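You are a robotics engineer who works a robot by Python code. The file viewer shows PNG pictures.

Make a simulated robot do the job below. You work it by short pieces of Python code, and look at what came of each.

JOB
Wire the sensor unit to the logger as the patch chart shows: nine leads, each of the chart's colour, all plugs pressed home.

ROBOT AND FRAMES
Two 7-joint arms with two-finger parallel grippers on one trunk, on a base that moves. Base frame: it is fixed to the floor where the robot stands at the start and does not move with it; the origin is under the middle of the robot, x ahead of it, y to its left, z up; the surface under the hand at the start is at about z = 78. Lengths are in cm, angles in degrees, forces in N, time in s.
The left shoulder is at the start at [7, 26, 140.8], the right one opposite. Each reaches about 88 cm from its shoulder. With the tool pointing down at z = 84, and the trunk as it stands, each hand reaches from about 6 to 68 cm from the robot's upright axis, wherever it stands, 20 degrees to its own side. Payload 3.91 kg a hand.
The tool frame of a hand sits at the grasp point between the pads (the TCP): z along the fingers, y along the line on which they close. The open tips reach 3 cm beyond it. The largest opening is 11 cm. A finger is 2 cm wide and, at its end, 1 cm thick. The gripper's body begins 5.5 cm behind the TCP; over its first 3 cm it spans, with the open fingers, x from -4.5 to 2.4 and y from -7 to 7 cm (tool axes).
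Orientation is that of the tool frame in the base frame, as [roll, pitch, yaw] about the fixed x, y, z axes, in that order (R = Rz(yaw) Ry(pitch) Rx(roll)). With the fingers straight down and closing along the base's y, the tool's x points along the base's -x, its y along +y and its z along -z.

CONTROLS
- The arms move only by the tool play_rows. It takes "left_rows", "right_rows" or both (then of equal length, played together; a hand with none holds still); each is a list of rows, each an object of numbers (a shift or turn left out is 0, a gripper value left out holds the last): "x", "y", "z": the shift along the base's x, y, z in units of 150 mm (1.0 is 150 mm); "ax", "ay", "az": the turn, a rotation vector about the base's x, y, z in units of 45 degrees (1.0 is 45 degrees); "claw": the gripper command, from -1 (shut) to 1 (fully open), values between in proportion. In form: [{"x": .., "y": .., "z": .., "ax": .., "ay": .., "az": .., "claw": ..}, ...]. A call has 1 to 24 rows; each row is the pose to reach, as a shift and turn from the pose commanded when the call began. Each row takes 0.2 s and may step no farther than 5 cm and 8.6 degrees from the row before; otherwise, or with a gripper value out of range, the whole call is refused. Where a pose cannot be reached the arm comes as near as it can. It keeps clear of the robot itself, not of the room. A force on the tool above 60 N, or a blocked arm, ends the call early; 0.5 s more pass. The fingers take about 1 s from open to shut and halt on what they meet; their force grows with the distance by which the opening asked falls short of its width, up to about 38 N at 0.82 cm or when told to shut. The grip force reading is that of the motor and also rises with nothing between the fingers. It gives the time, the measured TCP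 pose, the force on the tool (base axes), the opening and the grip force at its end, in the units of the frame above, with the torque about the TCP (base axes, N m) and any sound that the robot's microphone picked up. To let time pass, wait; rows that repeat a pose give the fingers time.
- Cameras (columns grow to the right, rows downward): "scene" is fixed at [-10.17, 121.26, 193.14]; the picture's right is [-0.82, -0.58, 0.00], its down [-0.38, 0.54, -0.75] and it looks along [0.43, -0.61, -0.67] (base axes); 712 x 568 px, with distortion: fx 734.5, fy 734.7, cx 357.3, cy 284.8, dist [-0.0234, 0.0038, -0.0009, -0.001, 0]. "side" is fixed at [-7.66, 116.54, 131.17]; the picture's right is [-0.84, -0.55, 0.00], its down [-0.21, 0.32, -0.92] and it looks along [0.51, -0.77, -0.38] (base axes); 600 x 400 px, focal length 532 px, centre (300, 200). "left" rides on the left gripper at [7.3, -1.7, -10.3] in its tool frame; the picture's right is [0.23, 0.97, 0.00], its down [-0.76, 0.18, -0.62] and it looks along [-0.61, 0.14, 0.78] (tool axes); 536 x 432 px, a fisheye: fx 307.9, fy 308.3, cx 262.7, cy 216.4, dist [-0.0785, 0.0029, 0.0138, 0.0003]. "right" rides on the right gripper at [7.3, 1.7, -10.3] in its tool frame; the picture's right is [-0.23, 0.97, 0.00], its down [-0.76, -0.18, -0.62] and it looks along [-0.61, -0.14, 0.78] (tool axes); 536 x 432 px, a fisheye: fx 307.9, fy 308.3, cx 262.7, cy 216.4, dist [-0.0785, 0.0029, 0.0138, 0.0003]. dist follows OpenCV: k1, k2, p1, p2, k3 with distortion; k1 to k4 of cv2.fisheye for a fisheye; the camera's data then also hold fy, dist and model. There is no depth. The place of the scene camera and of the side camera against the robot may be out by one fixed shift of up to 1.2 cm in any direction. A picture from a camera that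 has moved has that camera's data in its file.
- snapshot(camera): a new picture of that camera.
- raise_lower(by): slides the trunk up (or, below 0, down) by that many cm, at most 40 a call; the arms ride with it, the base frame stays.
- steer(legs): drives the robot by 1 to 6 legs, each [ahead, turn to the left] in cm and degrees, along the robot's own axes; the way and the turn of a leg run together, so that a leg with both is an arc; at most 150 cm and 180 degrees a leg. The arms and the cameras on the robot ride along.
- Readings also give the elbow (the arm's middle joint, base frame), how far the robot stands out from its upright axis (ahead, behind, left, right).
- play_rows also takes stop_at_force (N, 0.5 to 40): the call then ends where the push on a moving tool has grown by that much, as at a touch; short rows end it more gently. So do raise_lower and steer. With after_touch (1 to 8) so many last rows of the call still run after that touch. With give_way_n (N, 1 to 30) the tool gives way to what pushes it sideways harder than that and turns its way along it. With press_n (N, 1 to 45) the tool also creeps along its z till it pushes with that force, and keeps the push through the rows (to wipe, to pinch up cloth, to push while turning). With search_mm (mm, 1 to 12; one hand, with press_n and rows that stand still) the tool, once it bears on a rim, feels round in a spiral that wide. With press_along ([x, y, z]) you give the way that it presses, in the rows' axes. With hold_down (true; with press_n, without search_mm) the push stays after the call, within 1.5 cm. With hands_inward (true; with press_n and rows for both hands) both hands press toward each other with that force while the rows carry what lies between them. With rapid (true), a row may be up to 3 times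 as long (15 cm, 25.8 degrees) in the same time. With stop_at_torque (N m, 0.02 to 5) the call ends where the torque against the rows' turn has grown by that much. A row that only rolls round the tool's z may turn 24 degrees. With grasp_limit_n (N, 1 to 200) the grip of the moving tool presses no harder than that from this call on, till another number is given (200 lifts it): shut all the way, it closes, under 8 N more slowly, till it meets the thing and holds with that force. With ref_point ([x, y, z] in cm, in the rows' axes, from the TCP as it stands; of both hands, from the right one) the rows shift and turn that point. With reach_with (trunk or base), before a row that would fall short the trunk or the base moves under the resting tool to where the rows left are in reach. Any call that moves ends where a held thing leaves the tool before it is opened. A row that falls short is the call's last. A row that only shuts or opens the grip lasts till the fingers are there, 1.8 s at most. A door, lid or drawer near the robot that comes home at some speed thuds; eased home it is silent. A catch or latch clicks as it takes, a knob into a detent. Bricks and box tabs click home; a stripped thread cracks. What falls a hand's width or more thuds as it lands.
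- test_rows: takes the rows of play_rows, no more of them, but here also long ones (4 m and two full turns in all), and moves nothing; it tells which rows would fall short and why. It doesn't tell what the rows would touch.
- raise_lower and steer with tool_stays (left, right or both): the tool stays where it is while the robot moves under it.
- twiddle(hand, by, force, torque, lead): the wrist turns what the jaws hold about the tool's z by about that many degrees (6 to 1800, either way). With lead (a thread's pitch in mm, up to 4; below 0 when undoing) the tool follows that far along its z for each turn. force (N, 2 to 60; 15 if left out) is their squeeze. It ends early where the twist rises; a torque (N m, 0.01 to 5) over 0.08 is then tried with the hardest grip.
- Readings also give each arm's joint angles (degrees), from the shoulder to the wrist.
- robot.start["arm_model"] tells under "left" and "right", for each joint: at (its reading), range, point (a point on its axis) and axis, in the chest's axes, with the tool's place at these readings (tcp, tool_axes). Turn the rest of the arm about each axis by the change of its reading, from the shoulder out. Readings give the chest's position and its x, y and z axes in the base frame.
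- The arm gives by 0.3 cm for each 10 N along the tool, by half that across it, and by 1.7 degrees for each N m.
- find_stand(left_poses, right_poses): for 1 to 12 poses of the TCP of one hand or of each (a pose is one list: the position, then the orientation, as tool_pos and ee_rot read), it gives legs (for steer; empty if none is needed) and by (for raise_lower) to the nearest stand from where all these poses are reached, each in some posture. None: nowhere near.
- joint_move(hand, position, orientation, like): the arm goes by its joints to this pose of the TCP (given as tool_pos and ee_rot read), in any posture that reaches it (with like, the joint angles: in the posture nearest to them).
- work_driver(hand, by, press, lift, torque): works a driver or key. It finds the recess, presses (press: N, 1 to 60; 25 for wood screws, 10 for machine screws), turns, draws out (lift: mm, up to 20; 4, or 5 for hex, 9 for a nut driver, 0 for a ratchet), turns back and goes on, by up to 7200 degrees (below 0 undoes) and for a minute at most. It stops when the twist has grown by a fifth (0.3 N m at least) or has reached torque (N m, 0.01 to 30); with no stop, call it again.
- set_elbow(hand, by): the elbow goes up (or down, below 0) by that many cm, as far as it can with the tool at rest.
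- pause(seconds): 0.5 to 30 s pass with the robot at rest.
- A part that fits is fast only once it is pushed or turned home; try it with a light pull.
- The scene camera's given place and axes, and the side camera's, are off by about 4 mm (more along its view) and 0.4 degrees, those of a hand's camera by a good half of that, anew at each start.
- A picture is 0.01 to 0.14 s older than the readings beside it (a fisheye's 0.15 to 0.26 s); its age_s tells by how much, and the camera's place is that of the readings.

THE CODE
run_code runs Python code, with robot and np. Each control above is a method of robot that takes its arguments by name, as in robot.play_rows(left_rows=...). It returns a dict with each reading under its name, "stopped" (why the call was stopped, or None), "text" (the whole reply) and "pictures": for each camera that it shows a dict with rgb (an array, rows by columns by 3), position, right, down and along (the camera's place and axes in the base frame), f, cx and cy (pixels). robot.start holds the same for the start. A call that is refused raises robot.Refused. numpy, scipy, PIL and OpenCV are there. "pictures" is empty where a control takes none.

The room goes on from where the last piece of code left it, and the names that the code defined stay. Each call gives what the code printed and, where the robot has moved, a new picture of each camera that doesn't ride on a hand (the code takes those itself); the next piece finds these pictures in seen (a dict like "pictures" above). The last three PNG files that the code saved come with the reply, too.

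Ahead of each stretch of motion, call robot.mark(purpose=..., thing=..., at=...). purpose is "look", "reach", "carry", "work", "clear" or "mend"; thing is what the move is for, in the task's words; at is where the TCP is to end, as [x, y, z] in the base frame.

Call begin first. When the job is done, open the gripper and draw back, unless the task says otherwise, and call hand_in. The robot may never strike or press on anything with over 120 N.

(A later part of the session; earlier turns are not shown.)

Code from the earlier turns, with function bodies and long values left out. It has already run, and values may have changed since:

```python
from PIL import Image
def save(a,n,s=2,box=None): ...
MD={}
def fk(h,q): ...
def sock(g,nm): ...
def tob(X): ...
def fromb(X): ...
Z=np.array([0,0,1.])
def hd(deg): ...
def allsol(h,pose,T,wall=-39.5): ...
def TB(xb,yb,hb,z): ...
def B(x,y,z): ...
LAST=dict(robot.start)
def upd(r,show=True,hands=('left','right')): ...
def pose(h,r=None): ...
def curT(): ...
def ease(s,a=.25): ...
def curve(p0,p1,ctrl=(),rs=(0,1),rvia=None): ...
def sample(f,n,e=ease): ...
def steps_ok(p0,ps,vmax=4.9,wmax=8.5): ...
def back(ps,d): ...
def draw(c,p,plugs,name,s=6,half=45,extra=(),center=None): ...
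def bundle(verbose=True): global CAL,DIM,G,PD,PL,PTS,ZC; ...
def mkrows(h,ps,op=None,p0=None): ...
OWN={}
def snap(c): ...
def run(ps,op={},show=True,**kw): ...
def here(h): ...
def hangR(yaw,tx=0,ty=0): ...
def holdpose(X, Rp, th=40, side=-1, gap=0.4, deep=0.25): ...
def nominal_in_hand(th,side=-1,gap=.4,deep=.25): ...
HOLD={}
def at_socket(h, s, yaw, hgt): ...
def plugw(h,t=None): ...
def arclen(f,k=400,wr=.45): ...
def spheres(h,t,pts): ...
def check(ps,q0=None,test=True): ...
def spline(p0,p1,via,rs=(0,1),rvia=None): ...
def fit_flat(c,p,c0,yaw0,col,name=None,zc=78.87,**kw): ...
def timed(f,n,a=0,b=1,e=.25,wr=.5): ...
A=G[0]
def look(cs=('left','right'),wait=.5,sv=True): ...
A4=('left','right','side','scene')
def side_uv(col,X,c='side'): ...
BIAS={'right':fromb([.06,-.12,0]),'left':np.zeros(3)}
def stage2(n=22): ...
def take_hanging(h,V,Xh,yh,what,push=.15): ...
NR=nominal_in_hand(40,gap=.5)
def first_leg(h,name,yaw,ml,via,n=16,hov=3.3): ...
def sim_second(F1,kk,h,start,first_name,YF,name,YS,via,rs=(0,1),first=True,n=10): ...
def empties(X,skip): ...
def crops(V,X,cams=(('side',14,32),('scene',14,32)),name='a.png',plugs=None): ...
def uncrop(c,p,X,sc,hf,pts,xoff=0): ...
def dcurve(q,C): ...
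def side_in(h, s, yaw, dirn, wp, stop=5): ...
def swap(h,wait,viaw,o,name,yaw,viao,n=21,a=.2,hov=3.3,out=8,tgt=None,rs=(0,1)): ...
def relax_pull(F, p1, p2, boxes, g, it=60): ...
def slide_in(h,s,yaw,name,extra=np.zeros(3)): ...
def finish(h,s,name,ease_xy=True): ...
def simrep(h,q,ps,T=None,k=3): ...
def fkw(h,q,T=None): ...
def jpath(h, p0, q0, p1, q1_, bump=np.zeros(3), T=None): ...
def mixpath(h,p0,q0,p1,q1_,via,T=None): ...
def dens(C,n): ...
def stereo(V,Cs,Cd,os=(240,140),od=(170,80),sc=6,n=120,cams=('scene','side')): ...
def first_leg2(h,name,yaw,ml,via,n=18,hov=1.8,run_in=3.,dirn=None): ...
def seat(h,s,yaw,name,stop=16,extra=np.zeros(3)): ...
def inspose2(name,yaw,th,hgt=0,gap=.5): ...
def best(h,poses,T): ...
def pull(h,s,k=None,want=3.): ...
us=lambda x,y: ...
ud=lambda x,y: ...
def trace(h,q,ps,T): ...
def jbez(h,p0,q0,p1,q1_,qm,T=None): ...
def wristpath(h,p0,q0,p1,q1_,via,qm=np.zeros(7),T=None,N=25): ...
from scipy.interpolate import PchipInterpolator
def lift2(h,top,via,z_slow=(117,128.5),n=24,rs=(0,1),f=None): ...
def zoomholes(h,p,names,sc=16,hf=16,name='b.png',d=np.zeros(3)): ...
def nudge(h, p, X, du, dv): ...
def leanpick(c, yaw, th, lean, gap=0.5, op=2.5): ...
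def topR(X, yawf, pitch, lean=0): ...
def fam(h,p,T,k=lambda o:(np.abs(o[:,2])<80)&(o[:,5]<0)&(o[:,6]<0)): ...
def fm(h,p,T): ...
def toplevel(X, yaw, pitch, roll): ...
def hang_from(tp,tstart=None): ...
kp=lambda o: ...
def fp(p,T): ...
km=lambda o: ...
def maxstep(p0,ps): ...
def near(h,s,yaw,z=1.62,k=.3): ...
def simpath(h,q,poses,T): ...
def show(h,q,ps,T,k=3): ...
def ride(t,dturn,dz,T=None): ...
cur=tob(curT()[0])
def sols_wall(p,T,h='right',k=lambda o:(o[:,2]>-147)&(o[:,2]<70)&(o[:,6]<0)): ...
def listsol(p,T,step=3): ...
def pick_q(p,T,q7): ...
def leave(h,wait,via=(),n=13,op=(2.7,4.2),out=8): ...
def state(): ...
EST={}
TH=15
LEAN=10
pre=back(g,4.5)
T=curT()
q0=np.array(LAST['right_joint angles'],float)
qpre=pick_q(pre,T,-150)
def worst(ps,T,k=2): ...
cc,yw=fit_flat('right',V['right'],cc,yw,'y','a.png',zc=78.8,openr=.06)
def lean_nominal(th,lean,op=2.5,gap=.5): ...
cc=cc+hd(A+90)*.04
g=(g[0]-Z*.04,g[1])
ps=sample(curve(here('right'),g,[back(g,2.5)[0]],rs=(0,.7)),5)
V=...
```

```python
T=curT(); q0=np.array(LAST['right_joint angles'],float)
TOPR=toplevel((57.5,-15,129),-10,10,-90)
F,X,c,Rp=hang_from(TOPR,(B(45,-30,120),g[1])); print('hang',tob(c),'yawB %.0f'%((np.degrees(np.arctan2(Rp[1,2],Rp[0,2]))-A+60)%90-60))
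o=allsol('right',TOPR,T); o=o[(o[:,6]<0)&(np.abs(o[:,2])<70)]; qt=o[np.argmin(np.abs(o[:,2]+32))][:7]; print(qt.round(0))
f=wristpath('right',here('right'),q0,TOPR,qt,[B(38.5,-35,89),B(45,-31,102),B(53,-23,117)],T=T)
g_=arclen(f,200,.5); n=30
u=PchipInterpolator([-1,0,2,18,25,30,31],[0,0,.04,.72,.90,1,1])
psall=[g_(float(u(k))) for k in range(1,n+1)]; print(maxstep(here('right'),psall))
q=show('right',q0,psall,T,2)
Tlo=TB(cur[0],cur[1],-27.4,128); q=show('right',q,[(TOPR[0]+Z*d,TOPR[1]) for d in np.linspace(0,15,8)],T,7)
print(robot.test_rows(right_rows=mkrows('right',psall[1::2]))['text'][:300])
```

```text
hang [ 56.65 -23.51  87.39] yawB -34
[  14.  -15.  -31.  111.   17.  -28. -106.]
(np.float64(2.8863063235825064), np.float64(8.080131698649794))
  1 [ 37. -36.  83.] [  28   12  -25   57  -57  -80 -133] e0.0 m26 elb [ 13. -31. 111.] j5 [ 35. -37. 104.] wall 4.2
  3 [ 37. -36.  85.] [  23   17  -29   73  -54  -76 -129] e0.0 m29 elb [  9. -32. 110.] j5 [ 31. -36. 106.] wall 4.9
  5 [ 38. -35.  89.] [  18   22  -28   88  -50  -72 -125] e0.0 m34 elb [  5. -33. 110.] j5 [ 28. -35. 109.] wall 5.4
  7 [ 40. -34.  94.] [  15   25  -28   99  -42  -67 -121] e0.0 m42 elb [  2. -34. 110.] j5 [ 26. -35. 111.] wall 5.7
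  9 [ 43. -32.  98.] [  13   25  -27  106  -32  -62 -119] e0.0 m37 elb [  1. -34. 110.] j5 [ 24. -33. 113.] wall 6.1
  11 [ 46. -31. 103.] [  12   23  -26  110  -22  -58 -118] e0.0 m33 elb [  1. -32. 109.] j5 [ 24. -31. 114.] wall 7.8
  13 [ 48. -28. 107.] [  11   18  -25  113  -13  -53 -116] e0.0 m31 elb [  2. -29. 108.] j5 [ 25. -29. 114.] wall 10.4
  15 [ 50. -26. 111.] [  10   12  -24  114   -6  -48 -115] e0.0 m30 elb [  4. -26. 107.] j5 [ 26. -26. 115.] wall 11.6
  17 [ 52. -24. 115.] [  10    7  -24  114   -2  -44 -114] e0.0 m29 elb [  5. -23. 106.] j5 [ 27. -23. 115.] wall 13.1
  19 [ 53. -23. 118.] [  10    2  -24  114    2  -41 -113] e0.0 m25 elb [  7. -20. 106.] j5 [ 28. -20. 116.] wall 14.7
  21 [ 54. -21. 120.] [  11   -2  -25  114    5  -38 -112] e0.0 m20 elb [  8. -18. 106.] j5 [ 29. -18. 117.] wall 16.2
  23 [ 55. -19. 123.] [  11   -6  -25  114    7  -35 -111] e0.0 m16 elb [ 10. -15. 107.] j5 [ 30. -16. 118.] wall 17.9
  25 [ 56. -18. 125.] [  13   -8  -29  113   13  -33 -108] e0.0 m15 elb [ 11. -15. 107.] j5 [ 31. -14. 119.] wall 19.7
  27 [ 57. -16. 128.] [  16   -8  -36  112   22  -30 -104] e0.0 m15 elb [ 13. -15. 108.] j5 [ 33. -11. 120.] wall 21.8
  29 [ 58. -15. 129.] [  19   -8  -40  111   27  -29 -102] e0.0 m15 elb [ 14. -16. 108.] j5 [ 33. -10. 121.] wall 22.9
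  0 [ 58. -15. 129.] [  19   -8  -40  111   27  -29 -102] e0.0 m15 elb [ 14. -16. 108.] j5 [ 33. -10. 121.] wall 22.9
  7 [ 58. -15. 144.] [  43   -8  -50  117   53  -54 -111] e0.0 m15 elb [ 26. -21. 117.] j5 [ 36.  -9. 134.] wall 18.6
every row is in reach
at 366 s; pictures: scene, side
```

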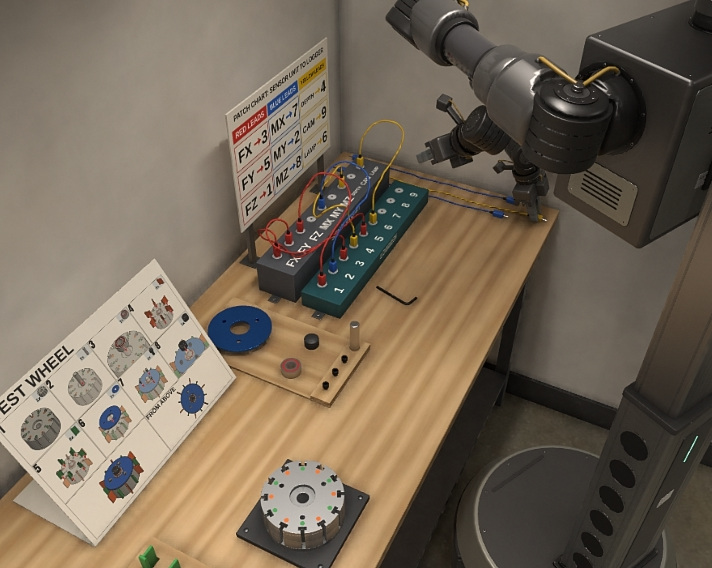

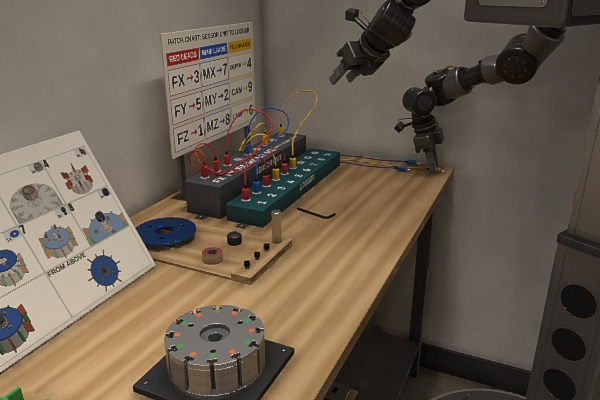

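```python
TOPR=toplevel((57.5,-19.5,129),-6,10,-90)
F,X,c,Rp=hang_from(TOPR,(B(45,-30,120),g[1])); print('hang',tob(c),'yawB %.0f'%((np.degrees(np.arctan2(Rp[1,2],Rp[0,2]))-A+60)%90-60)); HANG2=c.copy()
o=allsol('right',TOPR,T); o=o[(o[:,6]<0)&(np.abs(o[:,2])<70)]; qt=o[np.argmin(np.abs(o[:,2]+28))][:7]; print(qt.round(0))
f=wristpath('right',here('right'),q0,TOPR,qt,[B(40.5,-32.5,89),B(48,-26,101),B(54.5,-21.5,116)],T=T)
g_=arclen(f,200,.5); n=28
u=PchipInterpolator([-1,0,2,17,24,28,29],[0,0,.045,.74,.92,1,1])
psall=[g_(float(u(k))) for k in range(1,n+1)]; print(maxstep(here('right'),psall))
q=show('right',q0,psall,T,2); worst(psall[:14],T)
print(check({'right':psall[:24]}),check({'right':psall[1::2]},test=False))
```

```text
hang [ 57.25 -28.05  87.39] yawB -30
[ 18.  -5. -27. 112.   8. -31. -92.]
(np.float64(3.1431249413080704), np.float64(8.405390815848564))
  1 [ 37. -35.  83.] [  28   12  -25   57  -56  -80 -133] e0.0 m27 elb [ 13. -30. 111.] j5 [ 35. -37. 104.] wall 4.6
  3 [ 38. -34.  85.] [  23   16  -28   73  -54  -76 -128] e0.0 m30 elb [  9. -31. 110.] j5 [ 32. -35. 106.] wall 5.8
  5 [ 40. -33.  89.] [  19   19  -28   87  -48  -72 -124] e0.0 m35 elb [  6. -32. 109.] j5 [ 29. -34. 109.] wall 7.4
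  7 [ 43. -30.  93.] [  16   20  -28   97  -40  -67 -120] e0.0 m42 elb [  4. -31. 109.] j5 [ 28. -32. 111.] wall 8.3
  9 [ 46. -27.  98.] [  14   18  -27  103  -31  -61 -117] e0.0 m40 elb [  4. -30. 108.] j5 [ 27. -30. 112.] wall 9.8
  11 [ 49. -25. 103.] [  13   14  -25  106  -23  -56 -114] e0.0 m37 elb [  5. -28. 107.] j5 [ 27. -28. 113.] wall 12.1
  13 [ 52. -23. 108.] [  12   10  -23  109  -17  -51 -111] e0.0 m32 elb [  6. -25. 107.] j5 [ 28. -26. 114.] wall 13.6
  15 [ 53. -22. 112.] [  12    5  -22  110  -13  -47 -108] e0.0 m28 elb [  7. -22. 106.] j5 [ 29. -24. 115.] wall 14.2
  17 [ 54. -22. 116.] [  12    1  -21  111  -10  -43 -105] e0.0 m24 elb [  8. -20. 106.] j5 [ 29. -22. 116.] wall 14.7
  19 [ 55. -21. 119.] [  12   -2  -20  112   -8  -40 -103] e0.0 m21 elb [  9. -19. 107.] j5 [ 30. -21. 117.] wall 15.3
  21 [ 56. -21. 122.] [  13   -5  -19  112   -6  -38 -101] e0.0 m18 elb [ 10. -17. 107.] j5 [ 31. -20. 118.] wall 15.9
  23 [ 57. -20. 124.] [ 13  -8 -19 112  -4 -35 -99] e0.0 m15 elb [ 11. -15. 107.] j5 [ 31. -19. 119.] wall 16.4
  25 [ 57. -20. 127.] [ 15  -8 -22 112   1 -32 -96] e0.0 m15 elb [ 13. -16. 108.] j5 [ 32. -17. 120.] wall 17.2
  27 [ 58. -20. 129.] [ 17  -8 -24 112   4 -30 -93] e0.0 m15 elb [ 13. -16. 108.] j5 [ 33. -17. 121.] wall 17.7
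worst wall ['3.4', '-0.5', '-3.4', '-5.1', '-6.0', '-6.1', '-5.7']
sim right 24 q [ 13.  -8. -19. 112.  -4. -35. -99.] err 0.0 marg 15 elb [ 11. -15. 107.] wall 4 chart 32 low 88
arm gap 7.1 at row 19
test: every row is in reach steps True
sim right 14 q [ 17.  -8. -24. 112.   5. -30. -93.] err 0.0 marg 15 elb [ 13. -16. 108.] wall 5 chart 31 low 90
arm gap 6.0 at row 13
True True
at 366 s; pictures: scene, side
```

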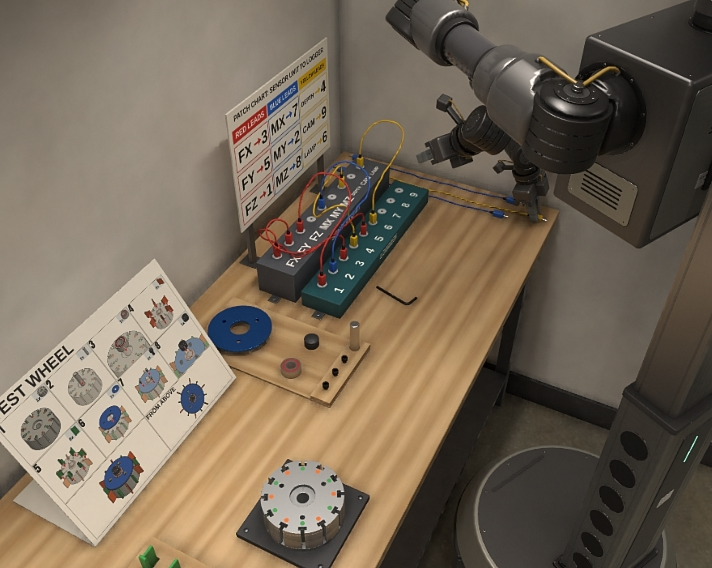

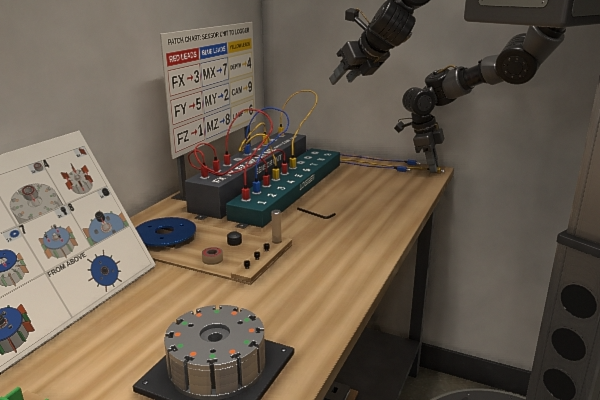

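```python
def wallnow():
    T=curT(); q=np.array(LAST['right_joint angles'],float); pts=tob(fk('right',q)[2]@T[1].T+T[0]); sp=spheres('right',pose('right'),pts); return (sp[7:,1]-sp[7:,3]).min()+46,q
robot.mark(purpose='carry',thing='yellow lead (CAM to 9)',at=TOPR[0].tolist())
um=.36
ps1=[g_(um*ease(k/11,.25)) for k in range(1,12)]; print(maxstep(here('right'),ps1))
u2=PchipInterpolator([-1,0,1.5,9,16,20,21],[um,um,um+.04,.74,.92,1,1]); ps2=[g_(float(u2(k))) for k in range(1,21)]; print(maxstep(ps1[-1],ps2))
if steps_ok(here('right'),ps1):
    r=run({'right':ps1}); state(); w,q=wallnow()
    if w>5 and q[2]>-45 and check({'right':ps2}):
        r=run({'right':ps2}); state()
```

```text
(np.float64(2.502850125736094), np.float64(7.643353343747736))
(np.float64(2.970639699931938), np.float64(7.990436916958607))
t 368.5 stopped None chest [  4.28  10.71 142.89]
  right posB [ 44.92 -28.57  95.94] rot [-172.8, -35.4, -14.8] F [-0.2, 0.0, 0.0] open 1.25 gf 38.3 q [  15.   18.  -27.  100.  -35.  -64. -119.] elbB [  4. -31. 108.]
  extra {"right joints allow a turn about the tool's z of": [100.0, -140.0]}
chest [  4.3  10.7 142.9] heading -27.4 | right q [  15.   18.  -27.  100.  -35.  -64. -119.] elbow [  4. -31. 109.] j5 [ 28. -31. 111.] wall arm 9.2 hand 11.0
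sim right 20 q [ 17.  -8. -24. 112.   5. -30. -93.] err 0.0 marg 15 elb [ 13. -16. 108.] wall 9 chart 31 low 100
arm gap 6.0 at row 19
test: every row is in reach steps True
t 372.9 stopped None chest [  4.28  10.73 142.85]
  right posB [ 57.36 -19.51 128.84] rot [-79.9, -0.3, -87.9] F [-0.5, -0.8, 0.1] open 1.25 gf 38.1 q [ 16.  -8. -25. 112.   5. -30. -94.] elbB [ 13. -16. 108.]
  extra {"right joints allow a turn about the tool's z of": [0.0, -90.0]}
chest [  4.3  10.7 142.8] heading -27.4 | right q [ 16.  -8. -25. 112.   5. -30. -94.] elbow [ 13. -16. 108.] j5 [ 33. -17. 120.] wall arm 23.2 hand 17.7
at 373 s; pictures: scene, side
```

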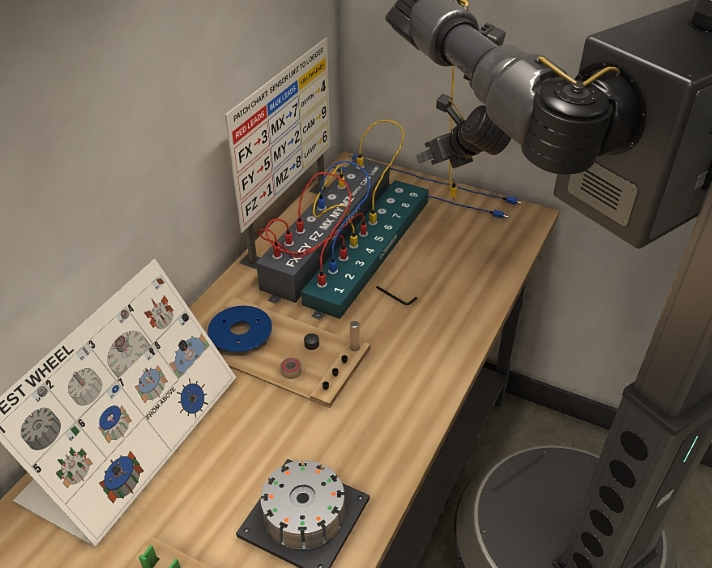

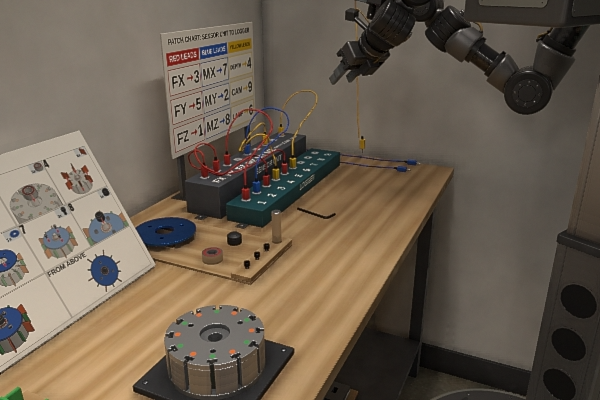

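```python
import inspect
names=['run','check','maxstep','steps_ok','timed','spline','curve','sample','here','back','look','snap','save','draw','crops','views_of','zoomholes','nudge','fit_flat','fit_hang','fit_inhand','local_shift','facez','at_socket','near','seat','slide_in','finish','pull','rel','side_in','take_hanging','settle','first_leg','first_leg2','swap','let_go','leave','leanpick','lean_nominal','toplevel','hang_from','jbez','wristpath','mixpath','show','worst','sols_wall','listsol','pick_q','state','wallnow','upd','holdpose','hangR','start_cord','simcord','sim_second','plot_cords','stereo']
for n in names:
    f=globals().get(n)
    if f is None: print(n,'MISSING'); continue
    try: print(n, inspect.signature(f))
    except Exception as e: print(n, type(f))
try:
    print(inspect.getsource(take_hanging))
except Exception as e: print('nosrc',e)
state()
```

```text
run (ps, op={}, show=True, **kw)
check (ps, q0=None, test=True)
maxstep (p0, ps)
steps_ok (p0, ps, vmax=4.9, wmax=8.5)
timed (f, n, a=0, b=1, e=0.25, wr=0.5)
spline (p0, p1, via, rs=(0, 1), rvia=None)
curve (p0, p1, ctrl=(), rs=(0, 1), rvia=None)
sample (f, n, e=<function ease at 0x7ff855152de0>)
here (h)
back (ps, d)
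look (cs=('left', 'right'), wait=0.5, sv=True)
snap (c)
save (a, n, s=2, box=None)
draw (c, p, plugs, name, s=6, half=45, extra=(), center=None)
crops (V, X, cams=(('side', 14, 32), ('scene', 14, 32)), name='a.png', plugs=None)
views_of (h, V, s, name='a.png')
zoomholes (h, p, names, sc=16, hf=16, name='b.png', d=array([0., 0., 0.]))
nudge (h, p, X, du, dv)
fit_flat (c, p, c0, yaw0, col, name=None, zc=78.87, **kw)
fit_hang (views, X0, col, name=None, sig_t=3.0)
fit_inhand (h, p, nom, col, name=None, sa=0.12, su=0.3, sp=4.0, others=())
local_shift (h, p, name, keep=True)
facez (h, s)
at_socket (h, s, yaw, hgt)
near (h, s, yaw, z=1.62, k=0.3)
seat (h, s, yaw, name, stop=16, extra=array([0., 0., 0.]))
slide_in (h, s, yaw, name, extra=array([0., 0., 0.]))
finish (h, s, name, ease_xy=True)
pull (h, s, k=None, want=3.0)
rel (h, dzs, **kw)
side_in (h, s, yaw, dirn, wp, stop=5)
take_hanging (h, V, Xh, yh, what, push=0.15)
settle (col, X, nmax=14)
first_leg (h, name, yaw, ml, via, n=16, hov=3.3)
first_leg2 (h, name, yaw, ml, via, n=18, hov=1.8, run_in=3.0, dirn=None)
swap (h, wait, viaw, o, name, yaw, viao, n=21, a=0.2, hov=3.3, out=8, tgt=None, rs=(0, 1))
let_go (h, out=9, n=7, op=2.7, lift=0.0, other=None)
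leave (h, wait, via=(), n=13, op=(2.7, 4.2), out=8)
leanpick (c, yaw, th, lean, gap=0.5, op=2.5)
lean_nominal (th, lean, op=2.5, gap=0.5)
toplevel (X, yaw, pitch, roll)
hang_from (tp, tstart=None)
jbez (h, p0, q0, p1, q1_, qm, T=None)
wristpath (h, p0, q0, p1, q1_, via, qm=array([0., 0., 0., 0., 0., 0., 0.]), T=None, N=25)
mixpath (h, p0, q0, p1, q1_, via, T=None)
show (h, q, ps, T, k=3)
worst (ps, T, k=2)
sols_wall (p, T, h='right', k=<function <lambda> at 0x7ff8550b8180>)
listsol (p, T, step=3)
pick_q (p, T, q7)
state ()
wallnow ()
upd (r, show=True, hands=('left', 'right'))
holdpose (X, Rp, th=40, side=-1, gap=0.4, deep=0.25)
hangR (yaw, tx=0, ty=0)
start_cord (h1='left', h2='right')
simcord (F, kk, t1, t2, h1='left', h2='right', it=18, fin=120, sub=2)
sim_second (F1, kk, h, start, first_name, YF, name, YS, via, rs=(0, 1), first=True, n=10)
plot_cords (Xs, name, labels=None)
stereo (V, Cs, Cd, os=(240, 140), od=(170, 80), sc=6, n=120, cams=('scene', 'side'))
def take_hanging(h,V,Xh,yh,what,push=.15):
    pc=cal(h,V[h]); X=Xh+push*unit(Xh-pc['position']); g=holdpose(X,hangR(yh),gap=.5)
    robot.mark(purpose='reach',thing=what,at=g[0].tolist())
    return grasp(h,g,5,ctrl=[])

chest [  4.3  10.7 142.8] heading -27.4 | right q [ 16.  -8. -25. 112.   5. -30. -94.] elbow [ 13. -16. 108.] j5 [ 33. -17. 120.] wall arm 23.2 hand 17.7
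at 373 s; pictures: none, as the robot has not moved
```

```python
print('NR',NR); print('HOLD',HOLD); print('BIAS',BIAS); print('HANG2',tob(HANG2))
```

```text
NR (array([-0.09,  0.  ,  2.68]), array([[-0.77,  0.  , -0.64],
       [ 0.  ,  1.  ,  0.  ],
       [ 0.64,  0.  , -0.77]]))
HOLD {'right': (array([-0.08,  0.  ,  2.96]), array([[-0.97,  0.  , -0.26],
       [ 0.  ,  1.  ,  0.  ],
       [ 0.26,  0.  , -0.97]])), 'left': (array([0.1 , 0.  , 2.95]), array([[-0.82,  0.  , -0.58],
       [ 0.  ,  1.  ,  0.  ],
       [ 0.58,  0.  , -0.82]]))}
BIAS {'right': array([0.07, 0.01, 0.  ]), 'left': array([0., 0., 0.])}
HANG2 [ 57.25 -28.05  87.39]
at 373 s; pictures: none, as the robot has not moved
```

```python
V=look(A4)
print(A4)
save(V['scene']['rgb'],'a.png',2); save(V['side']['rgb'],'b.png',2); save(V['left']['rgb'],'c.png',2)
```

```text
('left', 'right', 'side', 'scene')
at 379 s; pictures: scene, side, a.png, b.png, c.png
```

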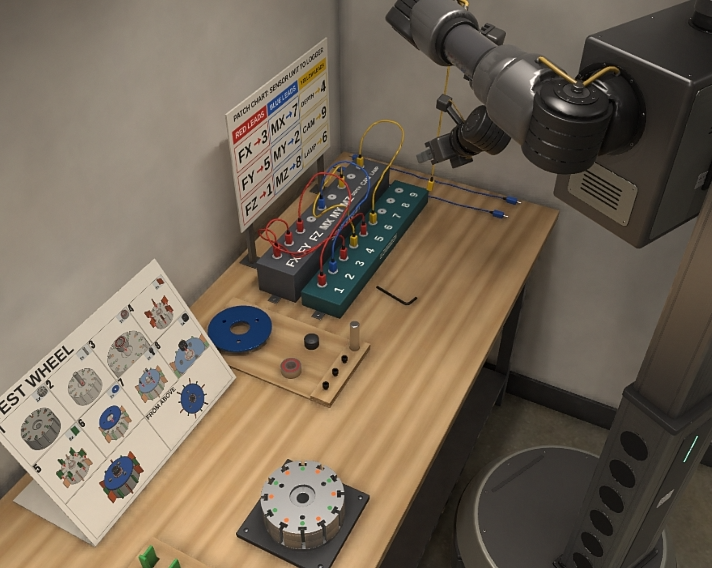

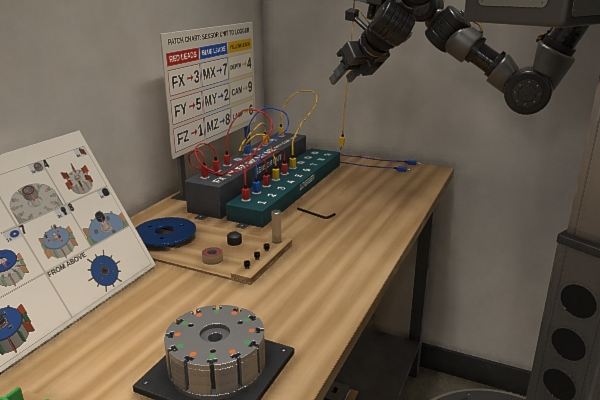

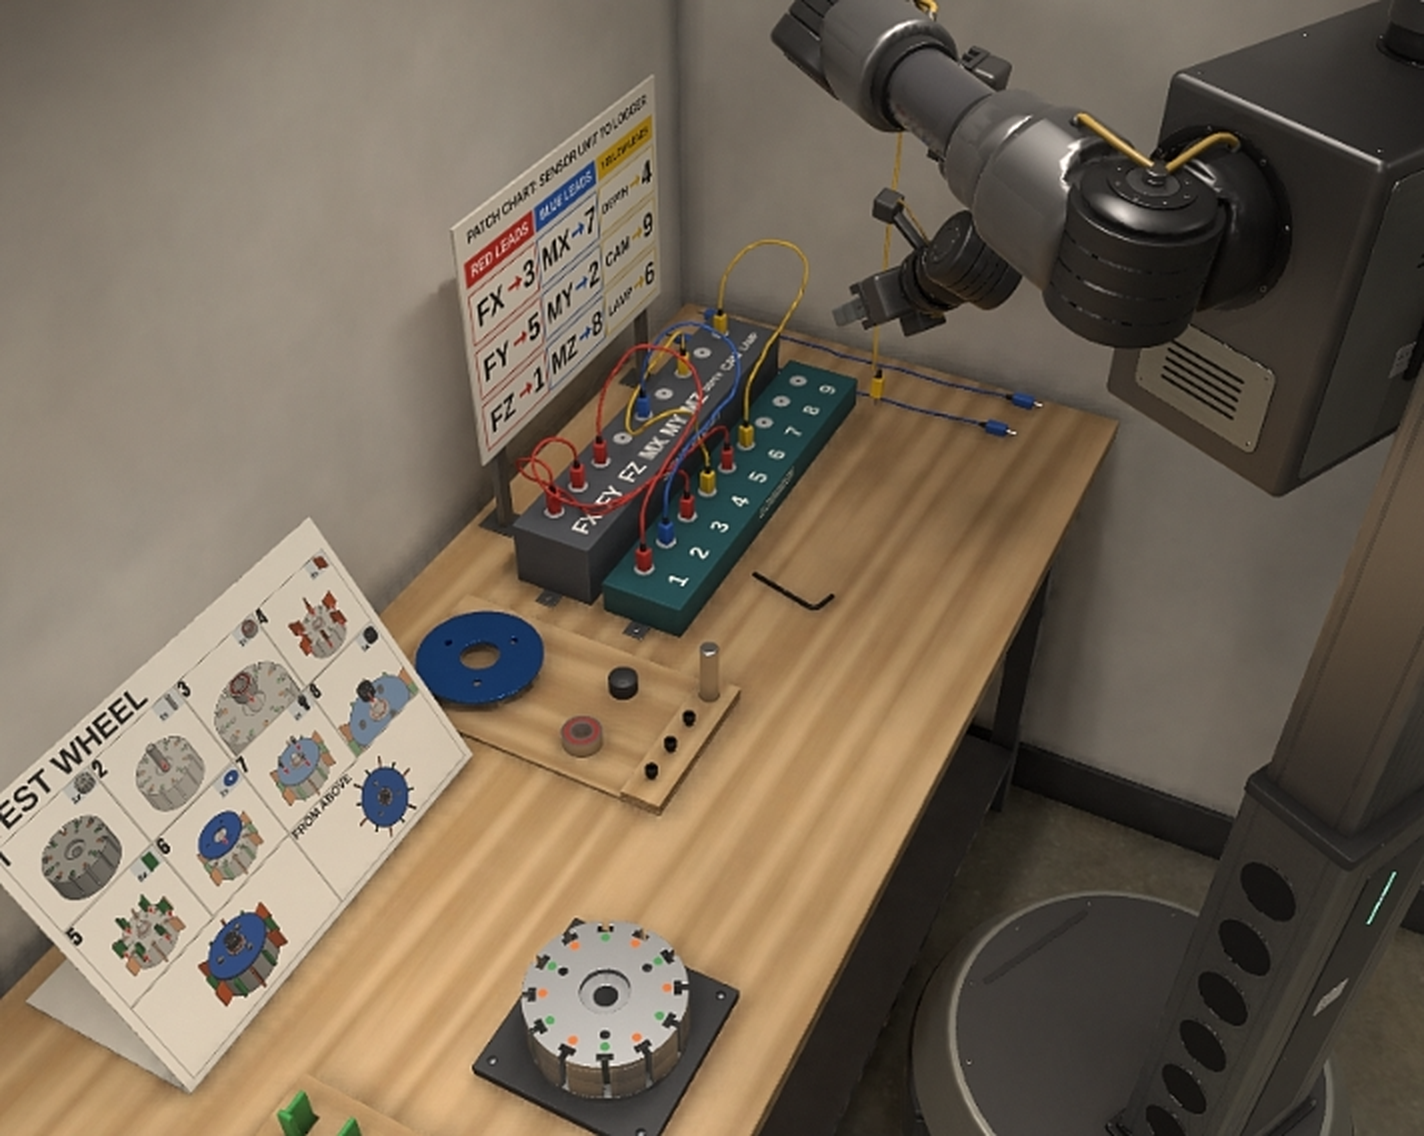

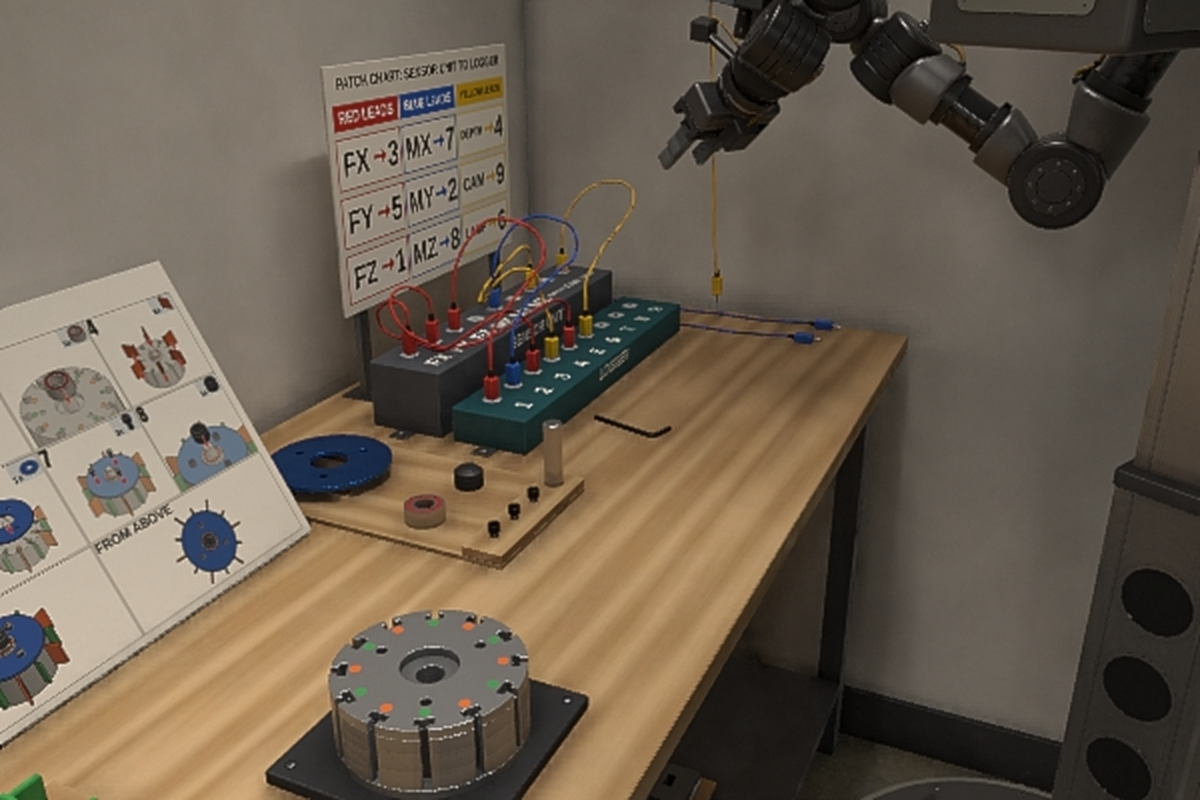

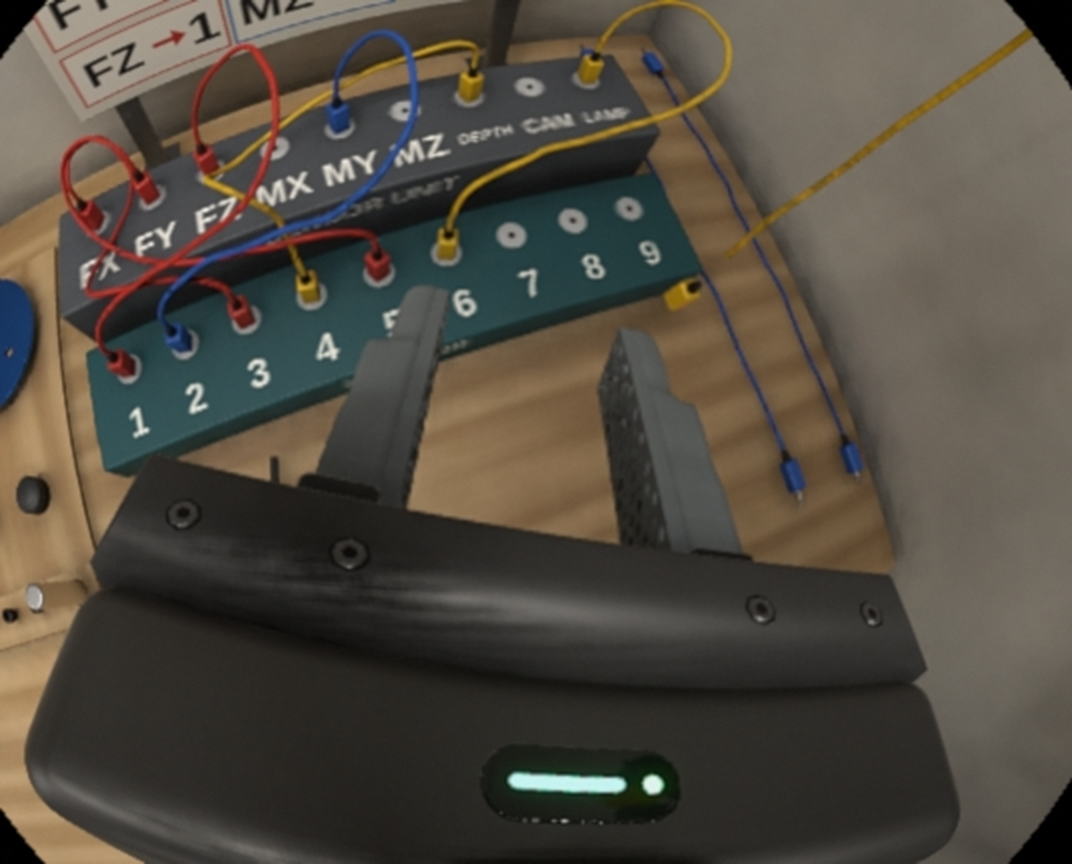

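```python
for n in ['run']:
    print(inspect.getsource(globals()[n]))
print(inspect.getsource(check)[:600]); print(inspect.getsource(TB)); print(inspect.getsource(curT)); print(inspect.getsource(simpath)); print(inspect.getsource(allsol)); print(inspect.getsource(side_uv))
T0=curT()
for dz in (-10,-13,-15):
    T1=(T0[0]+Z*dz,T0[1]); print('dz',dz); listsol(pose('right'),T1,6)
    g=back(holdpose(HANG2,hangR(A-30),gap=.5),5); pl=here('left'); pl=(pl[0]+Z*dz,pl[1])
    ps=timed(curve(pl,g),10); q=show('left',LAST['left_joint angles'],ps,T1)
```

```text
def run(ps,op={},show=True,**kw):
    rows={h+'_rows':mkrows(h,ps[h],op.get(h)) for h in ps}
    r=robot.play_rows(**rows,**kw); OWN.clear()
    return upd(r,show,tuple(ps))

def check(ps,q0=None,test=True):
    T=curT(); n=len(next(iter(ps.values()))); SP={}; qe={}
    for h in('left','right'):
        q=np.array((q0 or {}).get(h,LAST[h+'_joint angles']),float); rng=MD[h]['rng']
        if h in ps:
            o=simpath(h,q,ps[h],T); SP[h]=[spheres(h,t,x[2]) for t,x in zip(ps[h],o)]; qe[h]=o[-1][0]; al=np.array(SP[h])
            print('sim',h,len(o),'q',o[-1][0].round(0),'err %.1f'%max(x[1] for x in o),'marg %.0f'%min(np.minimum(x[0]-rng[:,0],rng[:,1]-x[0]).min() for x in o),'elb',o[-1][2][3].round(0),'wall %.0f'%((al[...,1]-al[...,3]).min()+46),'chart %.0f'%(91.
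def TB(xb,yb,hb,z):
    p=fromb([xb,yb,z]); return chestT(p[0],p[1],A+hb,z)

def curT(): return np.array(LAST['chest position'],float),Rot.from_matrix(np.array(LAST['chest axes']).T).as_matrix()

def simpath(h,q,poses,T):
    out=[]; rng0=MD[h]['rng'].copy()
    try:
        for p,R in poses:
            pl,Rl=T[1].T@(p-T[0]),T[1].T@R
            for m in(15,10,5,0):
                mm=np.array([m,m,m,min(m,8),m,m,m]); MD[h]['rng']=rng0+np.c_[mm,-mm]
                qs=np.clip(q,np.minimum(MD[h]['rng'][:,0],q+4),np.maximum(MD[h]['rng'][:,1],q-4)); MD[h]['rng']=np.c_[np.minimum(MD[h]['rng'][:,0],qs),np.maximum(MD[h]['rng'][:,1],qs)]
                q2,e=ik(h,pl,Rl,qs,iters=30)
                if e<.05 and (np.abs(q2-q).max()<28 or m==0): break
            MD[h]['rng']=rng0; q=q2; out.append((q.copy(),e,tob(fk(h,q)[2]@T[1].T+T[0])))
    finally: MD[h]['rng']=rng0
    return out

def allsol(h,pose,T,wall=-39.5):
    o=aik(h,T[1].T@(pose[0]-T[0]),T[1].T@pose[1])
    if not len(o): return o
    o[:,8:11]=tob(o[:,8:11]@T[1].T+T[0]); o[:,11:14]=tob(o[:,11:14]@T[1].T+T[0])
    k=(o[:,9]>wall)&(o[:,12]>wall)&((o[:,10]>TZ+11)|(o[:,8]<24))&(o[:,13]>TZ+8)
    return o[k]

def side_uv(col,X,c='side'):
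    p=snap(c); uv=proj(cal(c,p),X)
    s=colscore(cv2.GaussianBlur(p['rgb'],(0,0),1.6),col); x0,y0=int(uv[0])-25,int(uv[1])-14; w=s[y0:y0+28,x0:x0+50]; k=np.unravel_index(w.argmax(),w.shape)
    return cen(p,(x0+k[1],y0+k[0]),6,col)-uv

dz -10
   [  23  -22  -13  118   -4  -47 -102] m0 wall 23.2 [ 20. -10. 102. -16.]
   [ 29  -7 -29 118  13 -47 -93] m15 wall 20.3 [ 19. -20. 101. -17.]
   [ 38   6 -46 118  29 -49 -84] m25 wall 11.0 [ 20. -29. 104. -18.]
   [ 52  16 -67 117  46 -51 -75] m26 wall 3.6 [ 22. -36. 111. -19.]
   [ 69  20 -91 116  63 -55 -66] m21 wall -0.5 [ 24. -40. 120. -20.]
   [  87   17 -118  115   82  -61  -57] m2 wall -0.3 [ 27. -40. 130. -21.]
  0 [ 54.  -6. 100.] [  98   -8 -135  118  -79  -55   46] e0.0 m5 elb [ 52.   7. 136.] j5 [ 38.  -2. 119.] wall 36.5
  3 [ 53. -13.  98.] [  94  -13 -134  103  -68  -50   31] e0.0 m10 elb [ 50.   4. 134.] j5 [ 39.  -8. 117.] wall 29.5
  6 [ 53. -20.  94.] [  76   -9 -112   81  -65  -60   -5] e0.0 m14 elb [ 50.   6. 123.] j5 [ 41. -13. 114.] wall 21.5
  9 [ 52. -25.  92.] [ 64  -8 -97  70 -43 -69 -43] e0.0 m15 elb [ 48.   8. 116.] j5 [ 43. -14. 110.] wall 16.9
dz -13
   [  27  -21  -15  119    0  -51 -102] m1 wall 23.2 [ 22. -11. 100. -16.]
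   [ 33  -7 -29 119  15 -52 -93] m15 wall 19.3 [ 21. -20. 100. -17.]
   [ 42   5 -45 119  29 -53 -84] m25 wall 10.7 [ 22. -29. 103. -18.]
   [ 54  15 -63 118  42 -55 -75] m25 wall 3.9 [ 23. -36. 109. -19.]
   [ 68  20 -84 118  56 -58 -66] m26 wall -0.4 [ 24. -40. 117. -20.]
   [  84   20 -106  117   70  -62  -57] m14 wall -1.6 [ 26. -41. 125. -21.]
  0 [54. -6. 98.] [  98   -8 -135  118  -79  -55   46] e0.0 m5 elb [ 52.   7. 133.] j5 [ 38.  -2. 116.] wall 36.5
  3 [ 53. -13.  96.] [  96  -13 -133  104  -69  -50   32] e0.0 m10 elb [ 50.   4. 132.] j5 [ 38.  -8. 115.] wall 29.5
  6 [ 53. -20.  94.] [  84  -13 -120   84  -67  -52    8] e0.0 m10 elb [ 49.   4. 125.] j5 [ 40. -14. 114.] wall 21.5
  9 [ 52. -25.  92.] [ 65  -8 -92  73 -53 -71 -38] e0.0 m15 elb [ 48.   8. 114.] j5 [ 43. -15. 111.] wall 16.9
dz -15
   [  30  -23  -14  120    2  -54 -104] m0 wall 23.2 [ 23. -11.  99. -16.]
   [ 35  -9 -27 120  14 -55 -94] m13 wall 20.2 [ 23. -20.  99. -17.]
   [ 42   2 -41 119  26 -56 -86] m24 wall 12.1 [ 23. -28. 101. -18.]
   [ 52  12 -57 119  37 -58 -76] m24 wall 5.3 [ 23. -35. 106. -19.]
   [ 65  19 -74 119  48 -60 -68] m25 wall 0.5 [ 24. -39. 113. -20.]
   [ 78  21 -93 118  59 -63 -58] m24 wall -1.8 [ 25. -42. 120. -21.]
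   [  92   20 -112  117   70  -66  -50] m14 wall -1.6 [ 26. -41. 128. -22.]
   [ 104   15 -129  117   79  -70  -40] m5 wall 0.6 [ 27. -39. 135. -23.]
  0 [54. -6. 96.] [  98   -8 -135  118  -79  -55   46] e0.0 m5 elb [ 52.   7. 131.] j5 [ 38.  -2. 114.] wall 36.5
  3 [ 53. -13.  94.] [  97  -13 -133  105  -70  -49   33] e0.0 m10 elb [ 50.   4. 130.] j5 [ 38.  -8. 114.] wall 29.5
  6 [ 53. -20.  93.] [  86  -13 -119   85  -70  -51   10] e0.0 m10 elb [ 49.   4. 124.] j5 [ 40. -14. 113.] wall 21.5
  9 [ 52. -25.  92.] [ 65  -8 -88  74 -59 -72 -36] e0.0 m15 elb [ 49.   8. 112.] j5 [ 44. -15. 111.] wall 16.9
at 379 s; pictures: none, as the robot has not moved
```

```python
g=back(holdpose(HANG2,hangR(A-30),gap=.5),5)
robot.mark(purpose='reach',thing='free plug of the yellow CAM lead',at=g[0].tolist())
upd(robot.raise_lower(by=-14.5,tool_stays='right')); OWN.clear(); state()
V=look(('side','scene'),wait=0)
print(side_uv('y',HANG2),side_uv('y',HANG2,'scene'))
ps={'left':timed(curve(here('left'),g),11,e=.3)}
print(check(ps))
```

```text
t 381.0 stopped None chest [  4.21  10.71 135.85]
  left posB [ 53.68  -5.28 103.5 ] rot [179.9, -49.9, -21.7] F [-0.4, 0.1, 0.3] open 4.16 gf 0.1 q [  96.   -6. -132.  118.  -83.  -56.   45.] elbB [ 53.   8. 137.]
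  right posB [ 57.27 -19.53 128.86] rot [-79.9, -0.3, -87.9] F [-0.1, 0.8, -0.4] open 1.25 gf 38.4 q [ 24. -10. -25. 117.   7. -42. -95.] elbB [ 18. -17. 103.]
  extra {'right hand out of reach, approached as far as the arm can': 'row 1'}
chest [  4.2  10.7 135.8] heading -27.4 | right q [ 24. -10. -25. 117.   7. -42. -95.] elbow [ 18. -17. 103.] j5 [ 34. -17. 120.] wall arm 23.1 hand 17.7
[-12.47  -2.84] [18.57 -1.22]
sim left 11 q [  61.   -8. -100.   67.  -33.  -67.  -51.] err 0.0 marg 5 elb [ 47.   8. 117.] wall 17 chart 33 low 97
arm gap -0.6 at row 5
test: left hand would fall short: row 6 (row 6: the arm would meet the other arm; short by 2.8 cm and 0.0 degrees; another posture of the arm reaches the last pose; with reach_with the robot looks for a place from which the rows are in reach) steps True
False
at 383 s; pictures: scene, side
```

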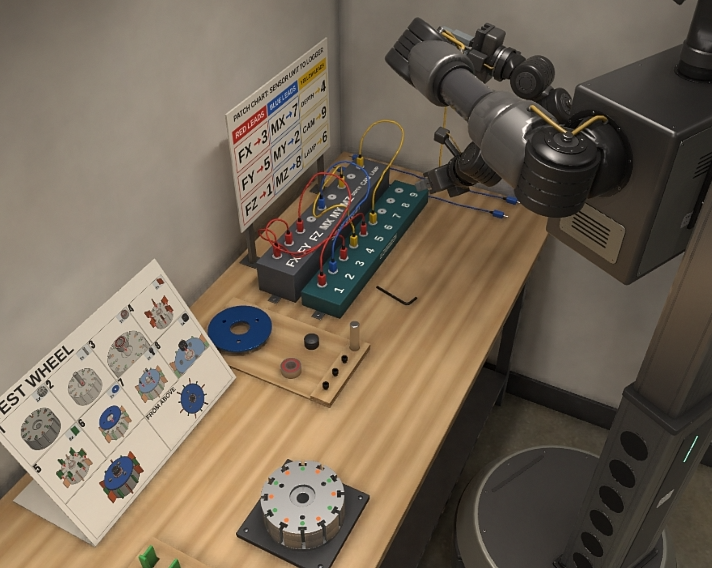

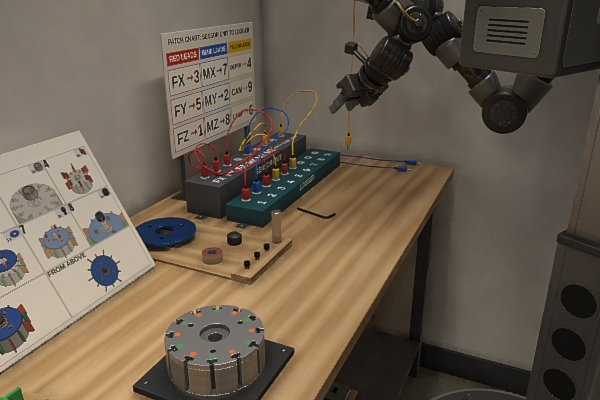

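```python
print(MD['right']['rng'].T, MD['left']['rng'].T)
print(LAST['text'][:1500])
T=curT()
q=show('left',LAST['left_joint angles'],ps['left'],T,1)
print(side_uv('y',HANG2))
```

```text
[[ -66.  -23. -147.    2.  -84. -115. -172.]
 [ 170.  147.  147.  144.   84.  115.  172.]] [[ -66.  -23. -147.    2.  -84. -115. -172.]
 [ 170.  147.  147.  144.   84.  115.  172.]]
clock: 381.0
left_tool_pos: [53.88, 2.56, 103.5]
left_ee_rot: [179.9, -49.9, -21.7]
left_contact_force: [-0.4, 0.1, 0.3]
left_ft_torque: [0.0, 0.01, 0.0]
left_opening: 4.16
left_finger_force: 0.1
left_joint angles: [95.8, -5.6, -131.9, 118.5, -82.9, -55.9, 45.2]
left_elbow: [51.19, 15.49, 137.48]
right_tool_pos: [59.5, -11.02, 128.86]
right_ee_rot: [-79.9, -0.3, -87.9]
right_contact_force: [-0.1, 0.8, -0.4]
right_ft_torque: [-0.01, -0.03, -0.01]
right_opening: 1.25
right_finger_force: 38.4
right_joint angles: [23.7, -9.9, -24.7, 117.0, 7.3, -42.2, -94.7]
right_elbow: [19.81, -14.04, 103.23]
right hand out of reach, approached as far as the arm can: row 1
trunk travel left (down, up): [-86.7, 7.3]
robot x, y, heading: [2.88, 11.79, -19.2]
stands out: [64.5, 28.4, 32.3, 32.6]
chest position: [2.61, 11.21, 135.85]
chest axes: [[0.945, -0.327, -0.0002], [0.327, 0.945, 0.0001], [0.0002, -0.0001, 1.0]]
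  0 [ 54.  -5. 103.] [  98   -7 -135  118  -79  -55   45] e0.0 m5 elb [ 52.   7. 139.] j5 [ 38.  -2. 122.] wall 36.5
  1 [ 54.  -7. 103.] [  98   -9 -137  116  -75  -54   43] e0.0 m9 elb [ 51.   6. 139.] j5 [ 38.  -3. 121.] wall 35.4
  2 [ 53.  -9. 102.] [  96  -11 -136  111  -72  -53   38] e0.0 m10 elb [ 51.   5. 138.] j5 [ 39.  -5. 121.] wall 33.2
  3 [ 53. -11. 100.] [  94  -12 -136  104  -68  -52   33] e0.0 m10 elb [ 50.   5. 136.] j5 [ 39.  -7. 119.] wall 30.7
  4 [ 53. -14.  99.] [  91  -13 -133   97  -66  -51   26] e0.0 m10 elb [ 50.   4. 134.] j5 [ 39.  -9. 118.] wall 28.1
  5 [ 53. -16.  97.] [  83   -9 -122   90  -67  -57   11] e0.0 m14 elb [ 51.   6. 129.] j5 [ 40. -11. 117.] wall 25.5
  6 [ 53. -19.  96.] [  76   -8 -115   82  -63  -60   -3] e0.0 m15 elb [ 50.   7. 126.] j5 [ 41. -12. 116.] wall 22.9
  7 [ 52. -22.  94.] [  71   -8 -109   75  -54  -63  -19] e0.0 m15 elb [ 49.   7. 123.] j5 [ 42. -13. 114.] wall 20.3
  8 [ 52. -24.  93.] [  65   -8 -104   70  -43  -66  -37] e0.0 m15 elb [ 48.   8. 120.] j5 [ 43. -14. 112.] wall 18.2
  9 [ 52. -25.  93.] [  62   -8 -100   67  -34  -67  -48] e0.0 m15 elb [ 47.   8. 118.] j5 [ 43. -13. 110.] wall 17.0
  10 [ 52. -25.  92.] [  61   -8 -100   67  -33  -67  -51] e0.0 m15 elb [ 47.   8. 117.] j5 [ 43. -13. 110.] wall 16.9
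[-10.47  -0.59]
at 384 s; pictures: none, as the robot has not moved
```

```python
p=here('right')
print(robot.test_rows(right_rows=mkrows('right',[(p[0]+Z*k,p[1]) for k in range(1,9)]))['text'])
print(robot.test_rows(right_rows=mkrows('right',[(p[0]+Z*k+fromb([.3,-.5,0])*k,p[1]) for k in range(1,9)]))['text'])
T=curT(); hl=HOLD['left']; HOLD['left']=NR
for dz in (0,-3,-5,-8):
    T1=(T[0]+Z*dz,T[1])
    for yaw in (-55,-45,-35,-25):
        out=[]
        for hg in (3.3,-.9):
            o=allsol('left',at_socket('left',sock(G,'S8'),yaw,hg),T1); out.append((len(o),round(o[:,7].max()) if len(o) else None, round(o[:,3].max()) if len(o) else None))
        print(dz,yaw,out)
HOLD['left']=hl
```

```text
every row is in reach
every row is in reach
0 -55 [(0, None, None), (0, None, None)]
0 -45 [(0, None, None), (0, None, None)]
0 -35 [(0, None, None), (0, None, None)]
0 -25 [(0, None, None), (0, None, None)]
-3 -55 [(0, None, None), (0, None, None)]
-3 -45 [(264, 19, 24), (0, None, None)]
-3 -35 [(284, 18, 23), (0, None, None)]
-3 -25 [(0, None, None), (0, None, None)]
-5 -55 [(246, 23, 27), (0, None, None)]
-5 -45 [(154, 24, 32), (0, None, None)]
-5 -35 [(126, 22, 32), (0, None, None)]
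-5 -25 [(87, 17, 25), (0, None, None)]
-8 -55 [(168, 28, 37), (115, 17, 20)]
-8 -45 [(128, 28, 40), (186, 21, 28)]
-8 -35 [(116, 25, 40), (148, 20, 27)]
-8 -25 [(112, 21, 35), (107, 13, 17)]
at 384 s; pictures: scene, side
```

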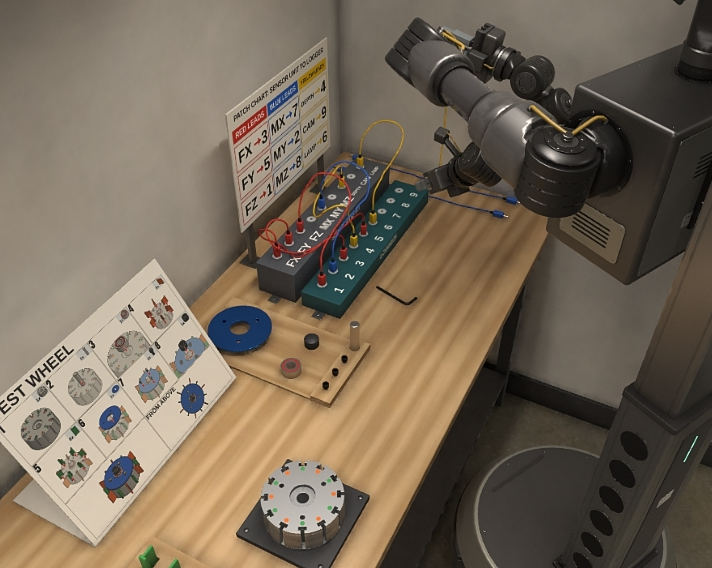

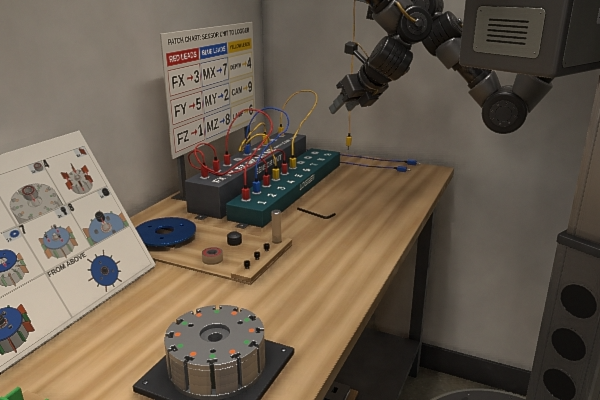

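```python
robot.mark(purpose='reach',thing='free plug of the yellow CAM lead',at=g[0].tolist())
upd(robot.raise_lower(by=-8.3,tool_stays='right')); OWN.clear(); state()
pl=here('left')
ps={'left':timed(spline(pl,g,[B(54,-13,92.8)]),11,e=.3)}
print(check(ps)); print(side_uv('y',HANG2))
```

```text
t 384.8 stopped None chest [  4.34  10.79 134.93]
  left posB [ 53.6   -5.12 102.44] rot [180.0, -49.9, -21.7] F [0.3, -0.8, 0.1] open 4.16 gf 0.1 q [  95.   -6. -132.  118.  -83.  -56.   45.] elbB [ 53.   8. 136.]
  right posB [ 57.26 -19.52 128.81] rot [-80.0, -0.3, -88.0] F [-0.2, -0.9, -0.6] open 1.25 gf 37.9 q [ 24. -10. -25. 117.   8. -43. -95.] elbB [ 18. -17. 103.]
  extra {'right hand out of reach, approached as far as the arm can': 'row 1'}
chest [  4.3  10.8 134.9] heading -27.4 | right q [ 24. -10. -25. 117.   8. -43. -95.] elbow [ 18. -17. 102.] j5 [ 34. -17. 119.] wall arm 23.1 hand 17.7
sim left 11 q [ 62.  -8. -99.  68. -35. -68. -49.] err 0.0 marg 5 elb [ 47.   8. 117.] wall 17 chart 33 low 97
arm gap 2.5 at row 7
test: every row is in reach steps True
True
[-10.22  -0.47]
at 385 s; pictures: scene, side
```

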